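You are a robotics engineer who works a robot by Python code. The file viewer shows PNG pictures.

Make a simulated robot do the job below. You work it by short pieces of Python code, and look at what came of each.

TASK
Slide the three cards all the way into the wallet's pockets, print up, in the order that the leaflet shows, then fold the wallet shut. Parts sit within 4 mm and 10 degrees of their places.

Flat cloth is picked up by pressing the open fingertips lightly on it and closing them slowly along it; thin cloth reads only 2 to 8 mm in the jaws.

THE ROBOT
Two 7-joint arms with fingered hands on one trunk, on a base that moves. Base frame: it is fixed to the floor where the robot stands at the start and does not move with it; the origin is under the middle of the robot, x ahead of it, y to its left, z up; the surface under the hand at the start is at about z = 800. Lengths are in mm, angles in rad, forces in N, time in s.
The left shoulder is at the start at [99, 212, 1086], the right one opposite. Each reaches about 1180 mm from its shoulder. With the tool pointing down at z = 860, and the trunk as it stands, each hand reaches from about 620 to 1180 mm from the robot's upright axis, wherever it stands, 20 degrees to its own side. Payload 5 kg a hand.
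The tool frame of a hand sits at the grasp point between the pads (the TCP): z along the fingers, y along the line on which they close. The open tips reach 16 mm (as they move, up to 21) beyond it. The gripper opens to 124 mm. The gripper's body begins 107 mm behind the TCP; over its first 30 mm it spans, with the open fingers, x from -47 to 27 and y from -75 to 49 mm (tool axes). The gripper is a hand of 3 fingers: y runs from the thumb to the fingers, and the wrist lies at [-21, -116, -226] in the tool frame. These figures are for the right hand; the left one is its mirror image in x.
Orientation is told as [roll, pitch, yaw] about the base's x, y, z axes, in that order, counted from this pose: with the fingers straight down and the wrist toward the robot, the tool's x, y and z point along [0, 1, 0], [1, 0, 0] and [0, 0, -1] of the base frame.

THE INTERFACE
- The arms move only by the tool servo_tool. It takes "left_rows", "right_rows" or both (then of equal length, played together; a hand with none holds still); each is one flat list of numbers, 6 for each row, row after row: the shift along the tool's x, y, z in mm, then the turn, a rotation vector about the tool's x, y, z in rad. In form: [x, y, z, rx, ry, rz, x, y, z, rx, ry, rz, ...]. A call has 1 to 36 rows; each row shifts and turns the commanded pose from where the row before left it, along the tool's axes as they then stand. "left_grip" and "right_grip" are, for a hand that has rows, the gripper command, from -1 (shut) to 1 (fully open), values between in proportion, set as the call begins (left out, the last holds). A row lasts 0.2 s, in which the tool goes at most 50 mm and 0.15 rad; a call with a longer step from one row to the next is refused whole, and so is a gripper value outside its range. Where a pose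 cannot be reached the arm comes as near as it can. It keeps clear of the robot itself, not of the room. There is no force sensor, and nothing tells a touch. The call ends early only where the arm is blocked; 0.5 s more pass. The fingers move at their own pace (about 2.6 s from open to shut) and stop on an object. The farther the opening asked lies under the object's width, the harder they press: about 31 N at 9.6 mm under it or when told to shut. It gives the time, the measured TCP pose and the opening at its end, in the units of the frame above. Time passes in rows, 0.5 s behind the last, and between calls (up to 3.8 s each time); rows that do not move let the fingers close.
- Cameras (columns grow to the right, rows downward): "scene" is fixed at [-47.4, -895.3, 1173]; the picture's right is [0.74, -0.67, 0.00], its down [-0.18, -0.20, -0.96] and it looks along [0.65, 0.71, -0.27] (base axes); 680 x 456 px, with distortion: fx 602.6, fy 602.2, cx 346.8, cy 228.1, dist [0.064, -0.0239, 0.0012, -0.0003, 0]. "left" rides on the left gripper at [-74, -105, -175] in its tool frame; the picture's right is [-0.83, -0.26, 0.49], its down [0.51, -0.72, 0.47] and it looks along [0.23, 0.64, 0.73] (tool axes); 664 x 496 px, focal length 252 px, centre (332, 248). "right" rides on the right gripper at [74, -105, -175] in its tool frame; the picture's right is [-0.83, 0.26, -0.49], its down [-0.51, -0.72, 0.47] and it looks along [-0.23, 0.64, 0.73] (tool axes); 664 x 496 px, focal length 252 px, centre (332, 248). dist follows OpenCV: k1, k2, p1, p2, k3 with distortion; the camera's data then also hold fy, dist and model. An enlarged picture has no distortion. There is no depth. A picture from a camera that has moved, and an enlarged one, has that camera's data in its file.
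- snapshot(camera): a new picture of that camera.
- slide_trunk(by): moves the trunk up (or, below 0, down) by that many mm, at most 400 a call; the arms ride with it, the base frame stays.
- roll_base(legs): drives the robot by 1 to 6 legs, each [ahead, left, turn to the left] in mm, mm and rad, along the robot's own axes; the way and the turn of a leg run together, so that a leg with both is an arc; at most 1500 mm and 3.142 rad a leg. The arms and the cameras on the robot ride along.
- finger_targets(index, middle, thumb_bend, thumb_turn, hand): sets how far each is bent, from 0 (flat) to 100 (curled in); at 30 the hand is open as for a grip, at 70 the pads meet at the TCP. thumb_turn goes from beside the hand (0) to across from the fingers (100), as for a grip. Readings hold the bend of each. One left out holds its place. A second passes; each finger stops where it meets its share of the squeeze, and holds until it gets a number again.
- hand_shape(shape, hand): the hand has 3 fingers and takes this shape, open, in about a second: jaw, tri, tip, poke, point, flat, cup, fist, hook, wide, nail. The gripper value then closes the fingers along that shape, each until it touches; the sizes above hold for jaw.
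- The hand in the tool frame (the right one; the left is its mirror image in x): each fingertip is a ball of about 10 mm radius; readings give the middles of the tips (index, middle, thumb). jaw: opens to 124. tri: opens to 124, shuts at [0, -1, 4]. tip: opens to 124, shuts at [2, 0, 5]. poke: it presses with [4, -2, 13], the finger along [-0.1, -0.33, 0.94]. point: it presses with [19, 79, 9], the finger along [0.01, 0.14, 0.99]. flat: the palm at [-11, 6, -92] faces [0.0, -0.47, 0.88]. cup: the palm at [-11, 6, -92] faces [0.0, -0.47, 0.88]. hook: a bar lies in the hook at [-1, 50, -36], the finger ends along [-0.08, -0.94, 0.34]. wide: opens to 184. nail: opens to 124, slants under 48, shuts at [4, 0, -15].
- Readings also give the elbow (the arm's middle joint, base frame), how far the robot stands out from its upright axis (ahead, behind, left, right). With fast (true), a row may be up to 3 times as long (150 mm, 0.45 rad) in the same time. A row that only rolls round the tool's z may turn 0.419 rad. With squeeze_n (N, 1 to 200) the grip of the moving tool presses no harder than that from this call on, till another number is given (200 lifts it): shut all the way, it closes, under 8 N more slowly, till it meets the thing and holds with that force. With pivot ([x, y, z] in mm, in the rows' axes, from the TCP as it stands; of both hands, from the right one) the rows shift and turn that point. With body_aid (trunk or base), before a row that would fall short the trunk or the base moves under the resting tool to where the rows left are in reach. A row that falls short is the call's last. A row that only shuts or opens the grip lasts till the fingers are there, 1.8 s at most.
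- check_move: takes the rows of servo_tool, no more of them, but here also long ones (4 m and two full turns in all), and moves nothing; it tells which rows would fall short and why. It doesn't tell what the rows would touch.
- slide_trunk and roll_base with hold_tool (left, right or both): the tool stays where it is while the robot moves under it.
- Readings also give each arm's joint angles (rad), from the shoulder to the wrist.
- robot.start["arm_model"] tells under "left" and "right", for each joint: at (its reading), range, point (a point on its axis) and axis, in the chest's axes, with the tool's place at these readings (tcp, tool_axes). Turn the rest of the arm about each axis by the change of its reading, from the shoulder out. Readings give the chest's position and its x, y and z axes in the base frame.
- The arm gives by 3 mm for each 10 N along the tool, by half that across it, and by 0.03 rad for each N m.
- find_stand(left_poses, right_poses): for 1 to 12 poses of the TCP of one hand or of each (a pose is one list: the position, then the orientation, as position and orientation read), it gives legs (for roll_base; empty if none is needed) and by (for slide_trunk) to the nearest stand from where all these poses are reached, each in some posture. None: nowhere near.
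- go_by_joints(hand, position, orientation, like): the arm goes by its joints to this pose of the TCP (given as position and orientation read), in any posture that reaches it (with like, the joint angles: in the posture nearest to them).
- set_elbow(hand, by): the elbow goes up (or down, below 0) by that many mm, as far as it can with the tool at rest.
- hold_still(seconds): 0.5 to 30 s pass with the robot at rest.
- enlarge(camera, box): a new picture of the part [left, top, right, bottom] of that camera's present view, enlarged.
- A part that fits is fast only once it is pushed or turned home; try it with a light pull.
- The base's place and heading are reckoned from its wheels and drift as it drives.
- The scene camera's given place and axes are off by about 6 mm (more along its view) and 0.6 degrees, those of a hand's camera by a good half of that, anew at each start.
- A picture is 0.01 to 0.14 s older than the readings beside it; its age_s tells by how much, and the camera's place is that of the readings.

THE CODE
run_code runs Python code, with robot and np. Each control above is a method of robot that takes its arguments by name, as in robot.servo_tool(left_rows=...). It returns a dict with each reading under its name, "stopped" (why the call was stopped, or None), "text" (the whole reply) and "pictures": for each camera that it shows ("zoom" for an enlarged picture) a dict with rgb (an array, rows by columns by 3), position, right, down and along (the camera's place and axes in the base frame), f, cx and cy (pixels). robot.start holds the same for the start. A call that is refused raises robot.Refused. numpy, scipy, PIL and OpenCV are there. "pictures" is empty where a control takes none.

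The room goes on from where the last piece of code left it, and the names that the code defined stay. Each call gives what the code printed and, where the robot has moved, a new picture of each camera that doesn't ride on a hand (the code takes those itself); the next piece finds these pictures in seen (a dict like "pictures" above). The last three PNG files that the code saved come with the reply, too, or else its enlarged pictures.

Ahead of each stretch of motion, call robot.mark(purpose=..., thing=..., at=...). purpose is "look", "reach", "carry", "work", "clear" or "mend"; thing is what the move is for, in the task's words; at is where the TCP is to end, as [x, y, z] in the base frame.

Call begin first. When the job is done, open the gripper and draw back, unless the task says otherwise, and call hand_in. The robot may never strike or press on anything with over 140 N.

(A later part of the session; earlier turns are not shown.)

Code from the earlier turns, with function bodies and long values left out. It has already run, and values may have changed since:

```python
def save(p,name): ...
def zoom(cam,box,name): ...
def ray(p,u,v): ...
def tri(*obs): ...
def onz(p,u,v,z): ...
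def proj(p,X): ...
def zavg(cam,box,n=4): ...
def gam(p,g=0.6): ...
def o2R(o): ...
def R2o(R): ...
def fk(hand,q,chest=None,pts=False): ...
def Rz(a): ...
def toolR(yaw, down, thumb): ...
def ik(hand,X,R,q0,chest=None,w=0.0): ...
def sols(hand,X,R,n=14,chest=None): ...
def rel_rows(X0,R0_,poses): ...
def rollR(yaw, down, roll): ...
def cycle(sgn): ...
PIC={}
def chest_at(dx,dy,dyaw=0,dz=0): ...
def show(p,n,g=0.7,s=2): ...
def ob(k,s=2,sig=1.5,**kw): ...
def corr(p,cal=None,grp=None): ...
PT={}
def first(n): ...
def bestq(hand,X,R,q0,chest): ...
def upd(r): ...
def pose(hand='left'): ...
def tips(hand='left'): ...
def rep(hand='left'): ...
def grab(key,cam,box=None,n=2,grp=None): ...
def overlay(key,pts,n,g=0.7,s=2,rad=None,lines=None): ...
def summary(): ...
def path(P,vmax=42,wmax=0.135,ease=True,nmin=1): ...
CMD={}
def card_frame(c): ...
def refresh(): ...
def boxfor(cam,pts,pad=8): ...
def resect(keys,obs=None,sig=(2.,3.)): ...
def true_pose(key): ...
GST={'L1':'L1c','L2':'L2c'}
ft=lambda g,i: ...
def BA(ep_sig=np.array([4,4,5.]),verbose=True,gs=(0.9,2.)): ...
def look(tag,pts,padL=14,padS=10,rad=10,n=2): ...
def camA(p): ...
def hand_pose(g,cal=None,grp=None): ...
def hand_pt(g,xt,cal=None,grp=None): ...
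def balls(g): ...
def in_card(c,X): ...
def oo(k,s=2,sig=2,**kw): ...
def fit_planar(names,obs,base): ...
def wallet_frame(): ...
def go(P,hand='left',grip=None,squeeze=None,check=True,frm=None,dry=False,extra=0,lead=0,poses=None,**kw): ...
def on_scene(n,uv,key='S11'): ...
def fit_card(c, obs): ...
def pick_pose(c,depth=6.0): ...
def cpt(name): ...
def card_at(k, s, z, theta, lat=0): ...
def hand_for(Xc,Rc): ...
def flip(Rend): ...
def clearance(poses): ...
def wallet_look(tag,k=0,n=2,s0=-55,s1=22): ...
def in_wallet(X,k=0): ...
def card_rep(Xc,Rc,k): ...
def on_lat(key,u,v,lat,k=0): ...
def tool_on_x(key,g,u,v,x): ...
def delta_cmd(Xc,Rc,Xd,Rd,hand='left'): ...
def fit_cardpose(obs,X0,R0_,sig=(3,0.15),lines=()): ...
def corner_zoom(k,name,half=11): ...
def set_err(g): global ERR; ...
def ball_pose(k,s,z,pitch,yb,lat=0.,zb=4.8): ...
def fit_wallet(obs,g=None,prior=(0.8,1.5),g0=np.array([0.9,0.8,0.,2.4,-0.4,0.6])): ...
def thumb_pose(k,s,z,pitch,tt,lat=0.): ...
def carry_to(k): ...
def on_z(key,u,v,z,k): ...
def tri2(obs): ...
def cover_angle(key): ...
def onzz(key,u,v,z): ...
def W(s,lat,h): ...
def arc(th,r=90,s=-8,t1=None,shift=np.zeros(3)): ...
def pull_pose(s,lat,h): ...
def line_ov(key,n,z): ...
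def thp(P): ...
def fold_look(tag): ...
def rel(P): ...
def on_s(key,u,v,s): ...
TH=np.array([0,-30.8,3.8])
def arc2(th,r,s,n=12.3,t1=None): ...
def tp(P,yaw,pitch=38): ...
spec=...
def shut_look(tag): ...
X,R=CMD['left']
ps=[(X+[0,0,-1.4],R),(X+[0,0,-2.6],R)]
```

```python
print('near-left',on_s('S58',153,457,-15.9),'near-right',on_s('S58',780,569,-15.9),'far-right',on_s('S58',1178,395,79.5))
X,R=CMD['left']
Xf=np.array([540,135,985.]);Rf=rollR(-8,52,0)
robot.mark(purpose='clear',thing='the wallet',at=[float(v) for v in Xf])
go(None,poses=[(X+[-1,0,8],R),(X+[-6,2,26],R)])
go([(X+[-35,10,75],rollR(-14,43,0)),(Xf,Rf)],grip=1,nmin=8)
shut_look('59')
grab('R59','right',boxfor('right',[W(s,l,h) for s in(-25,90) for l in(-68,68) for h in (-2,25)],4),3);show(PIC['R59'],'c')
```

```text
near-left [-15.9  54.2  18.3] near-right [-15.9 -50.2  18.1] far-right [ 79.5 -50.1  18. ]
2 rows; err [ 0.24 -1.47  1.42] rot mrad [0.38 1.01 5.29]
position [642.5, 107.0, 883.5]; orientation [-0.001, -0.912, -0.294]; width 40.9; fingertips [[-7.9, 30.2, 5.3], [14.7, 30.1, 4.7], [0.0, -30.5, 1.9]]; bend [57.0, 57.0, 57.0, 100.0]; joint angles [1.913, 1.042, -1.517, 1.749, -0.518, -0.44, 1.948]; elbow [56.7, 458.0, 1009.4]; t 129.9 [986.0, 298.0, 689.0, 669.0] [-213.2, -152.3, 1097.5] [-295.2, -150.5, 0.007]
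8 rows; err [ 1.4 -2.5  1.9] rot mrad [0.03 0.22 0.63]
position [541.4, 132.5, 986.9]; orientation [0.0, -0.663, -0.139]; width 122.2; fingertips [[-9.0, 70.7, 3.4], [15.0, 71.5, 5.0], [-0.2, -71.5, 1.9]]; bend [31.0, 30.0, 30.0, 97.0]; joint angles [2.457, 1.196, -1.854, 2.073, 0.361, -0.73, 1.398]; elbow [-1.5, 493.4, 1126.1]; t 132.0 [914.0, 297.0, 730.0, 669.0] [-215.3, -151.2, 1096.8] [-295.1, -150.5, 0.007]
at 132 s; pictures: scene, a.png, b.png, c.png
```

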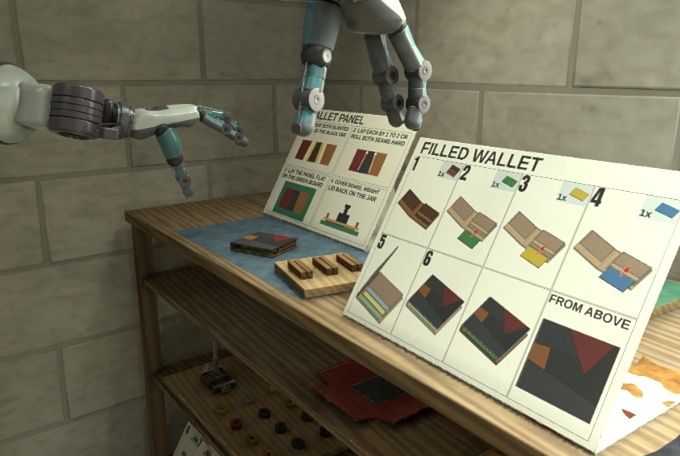

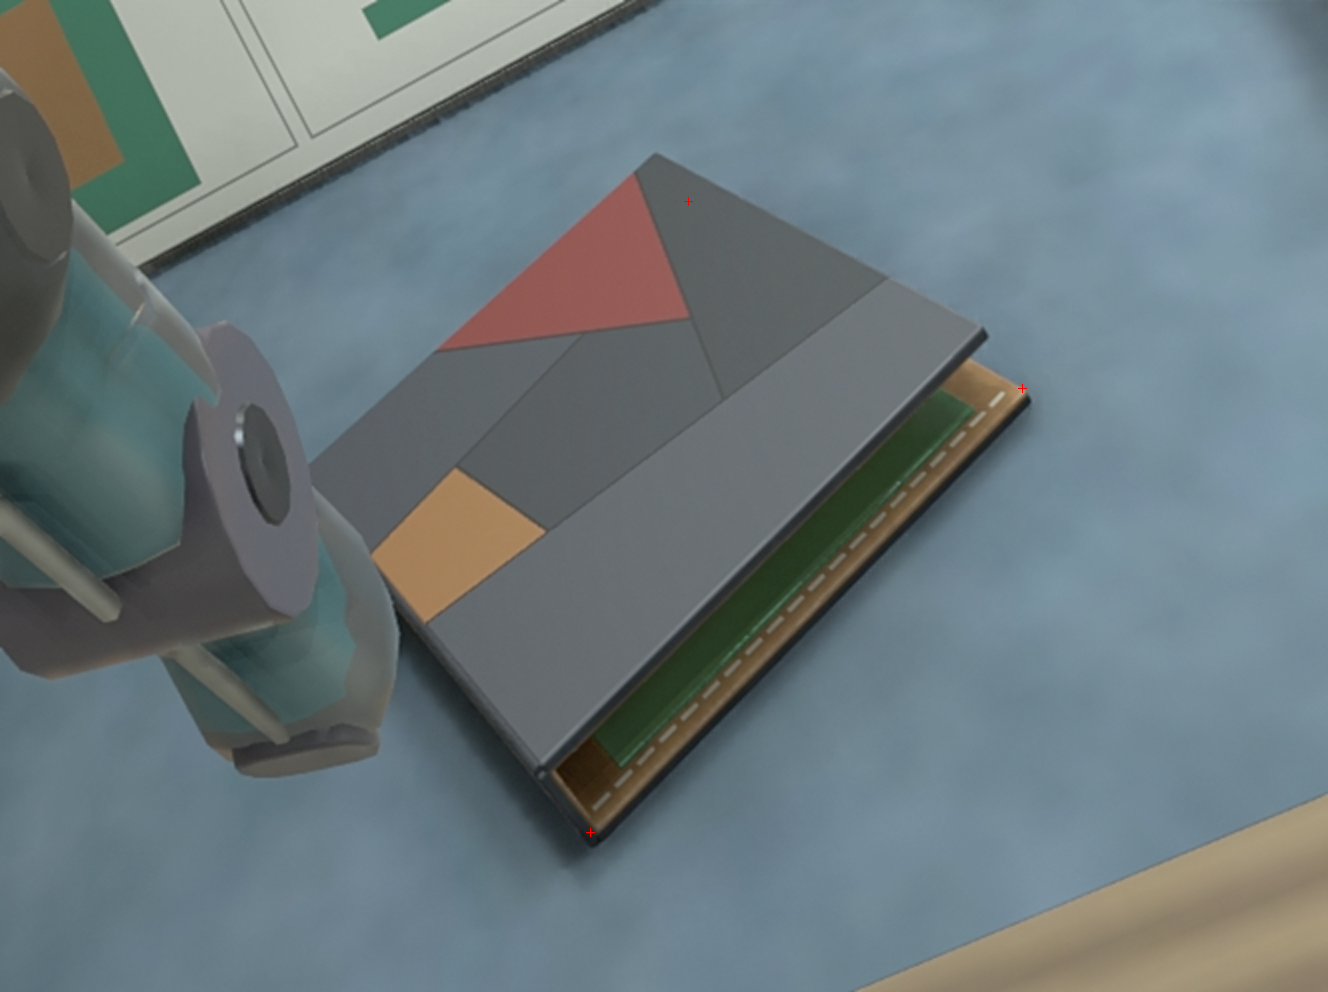

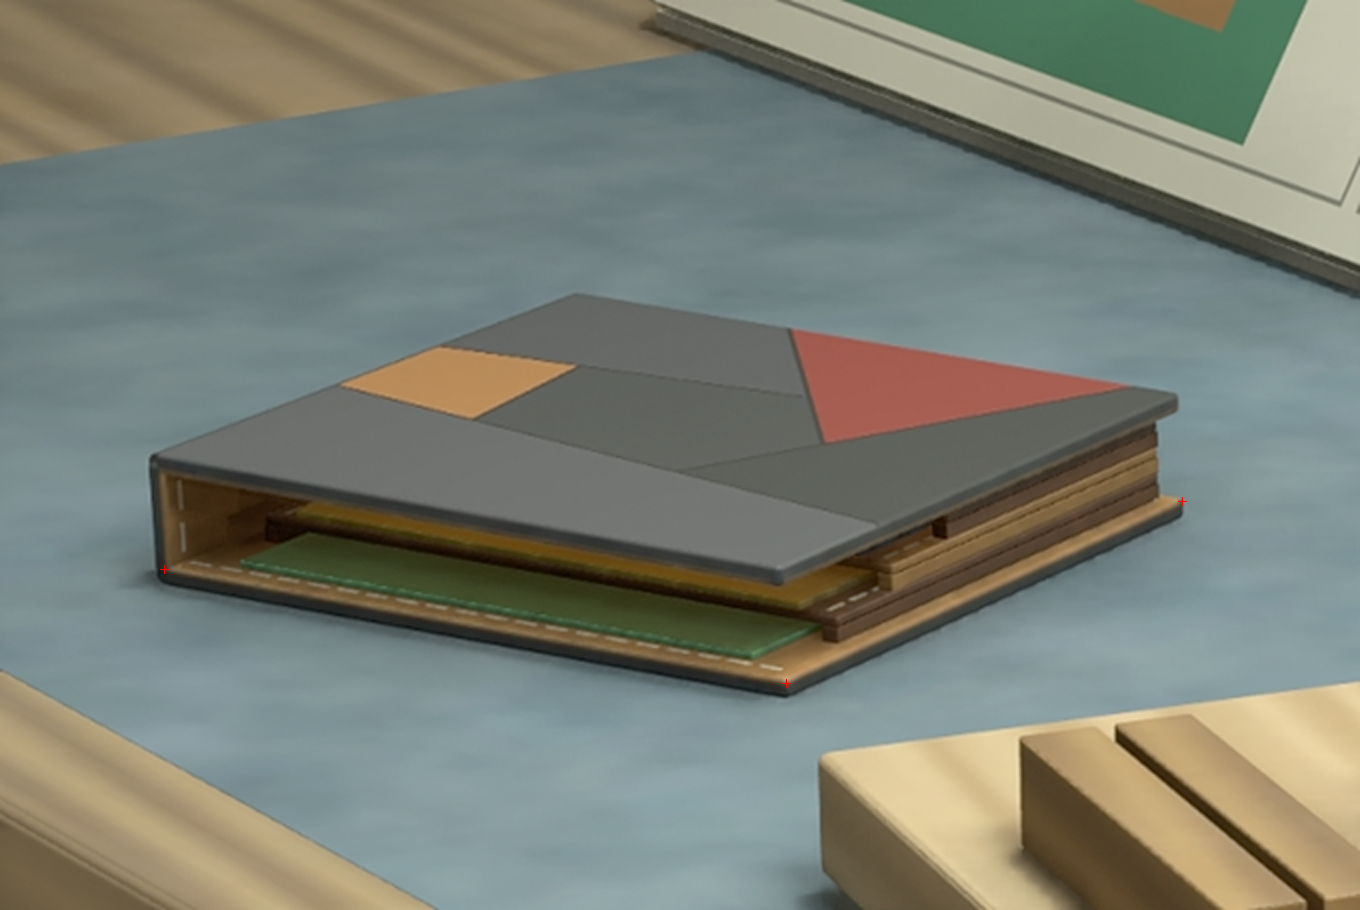

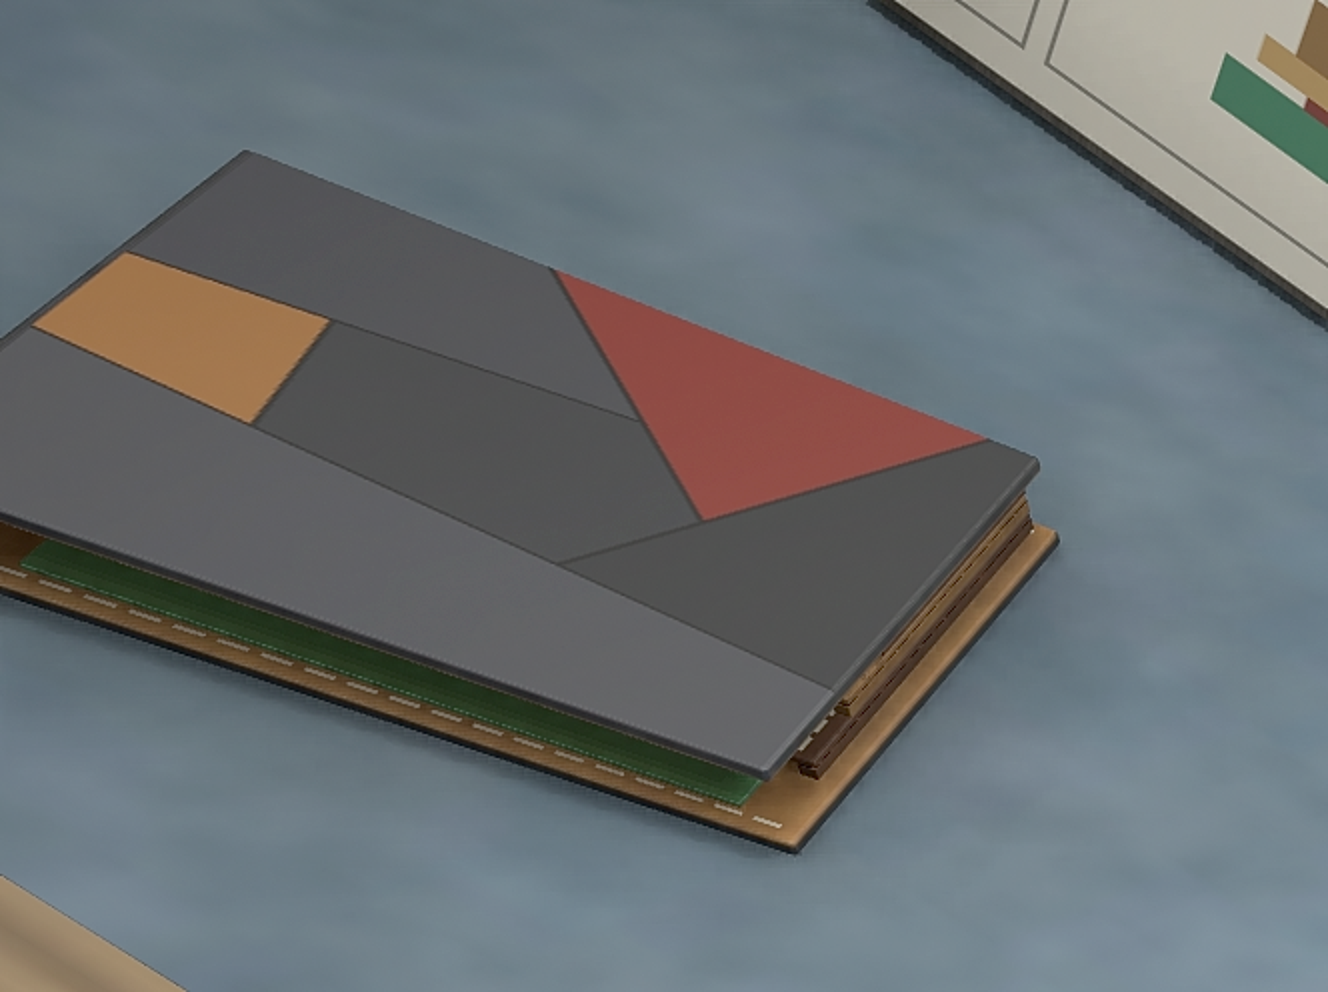

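Request:
hand_in()

```text
Handed in.
```

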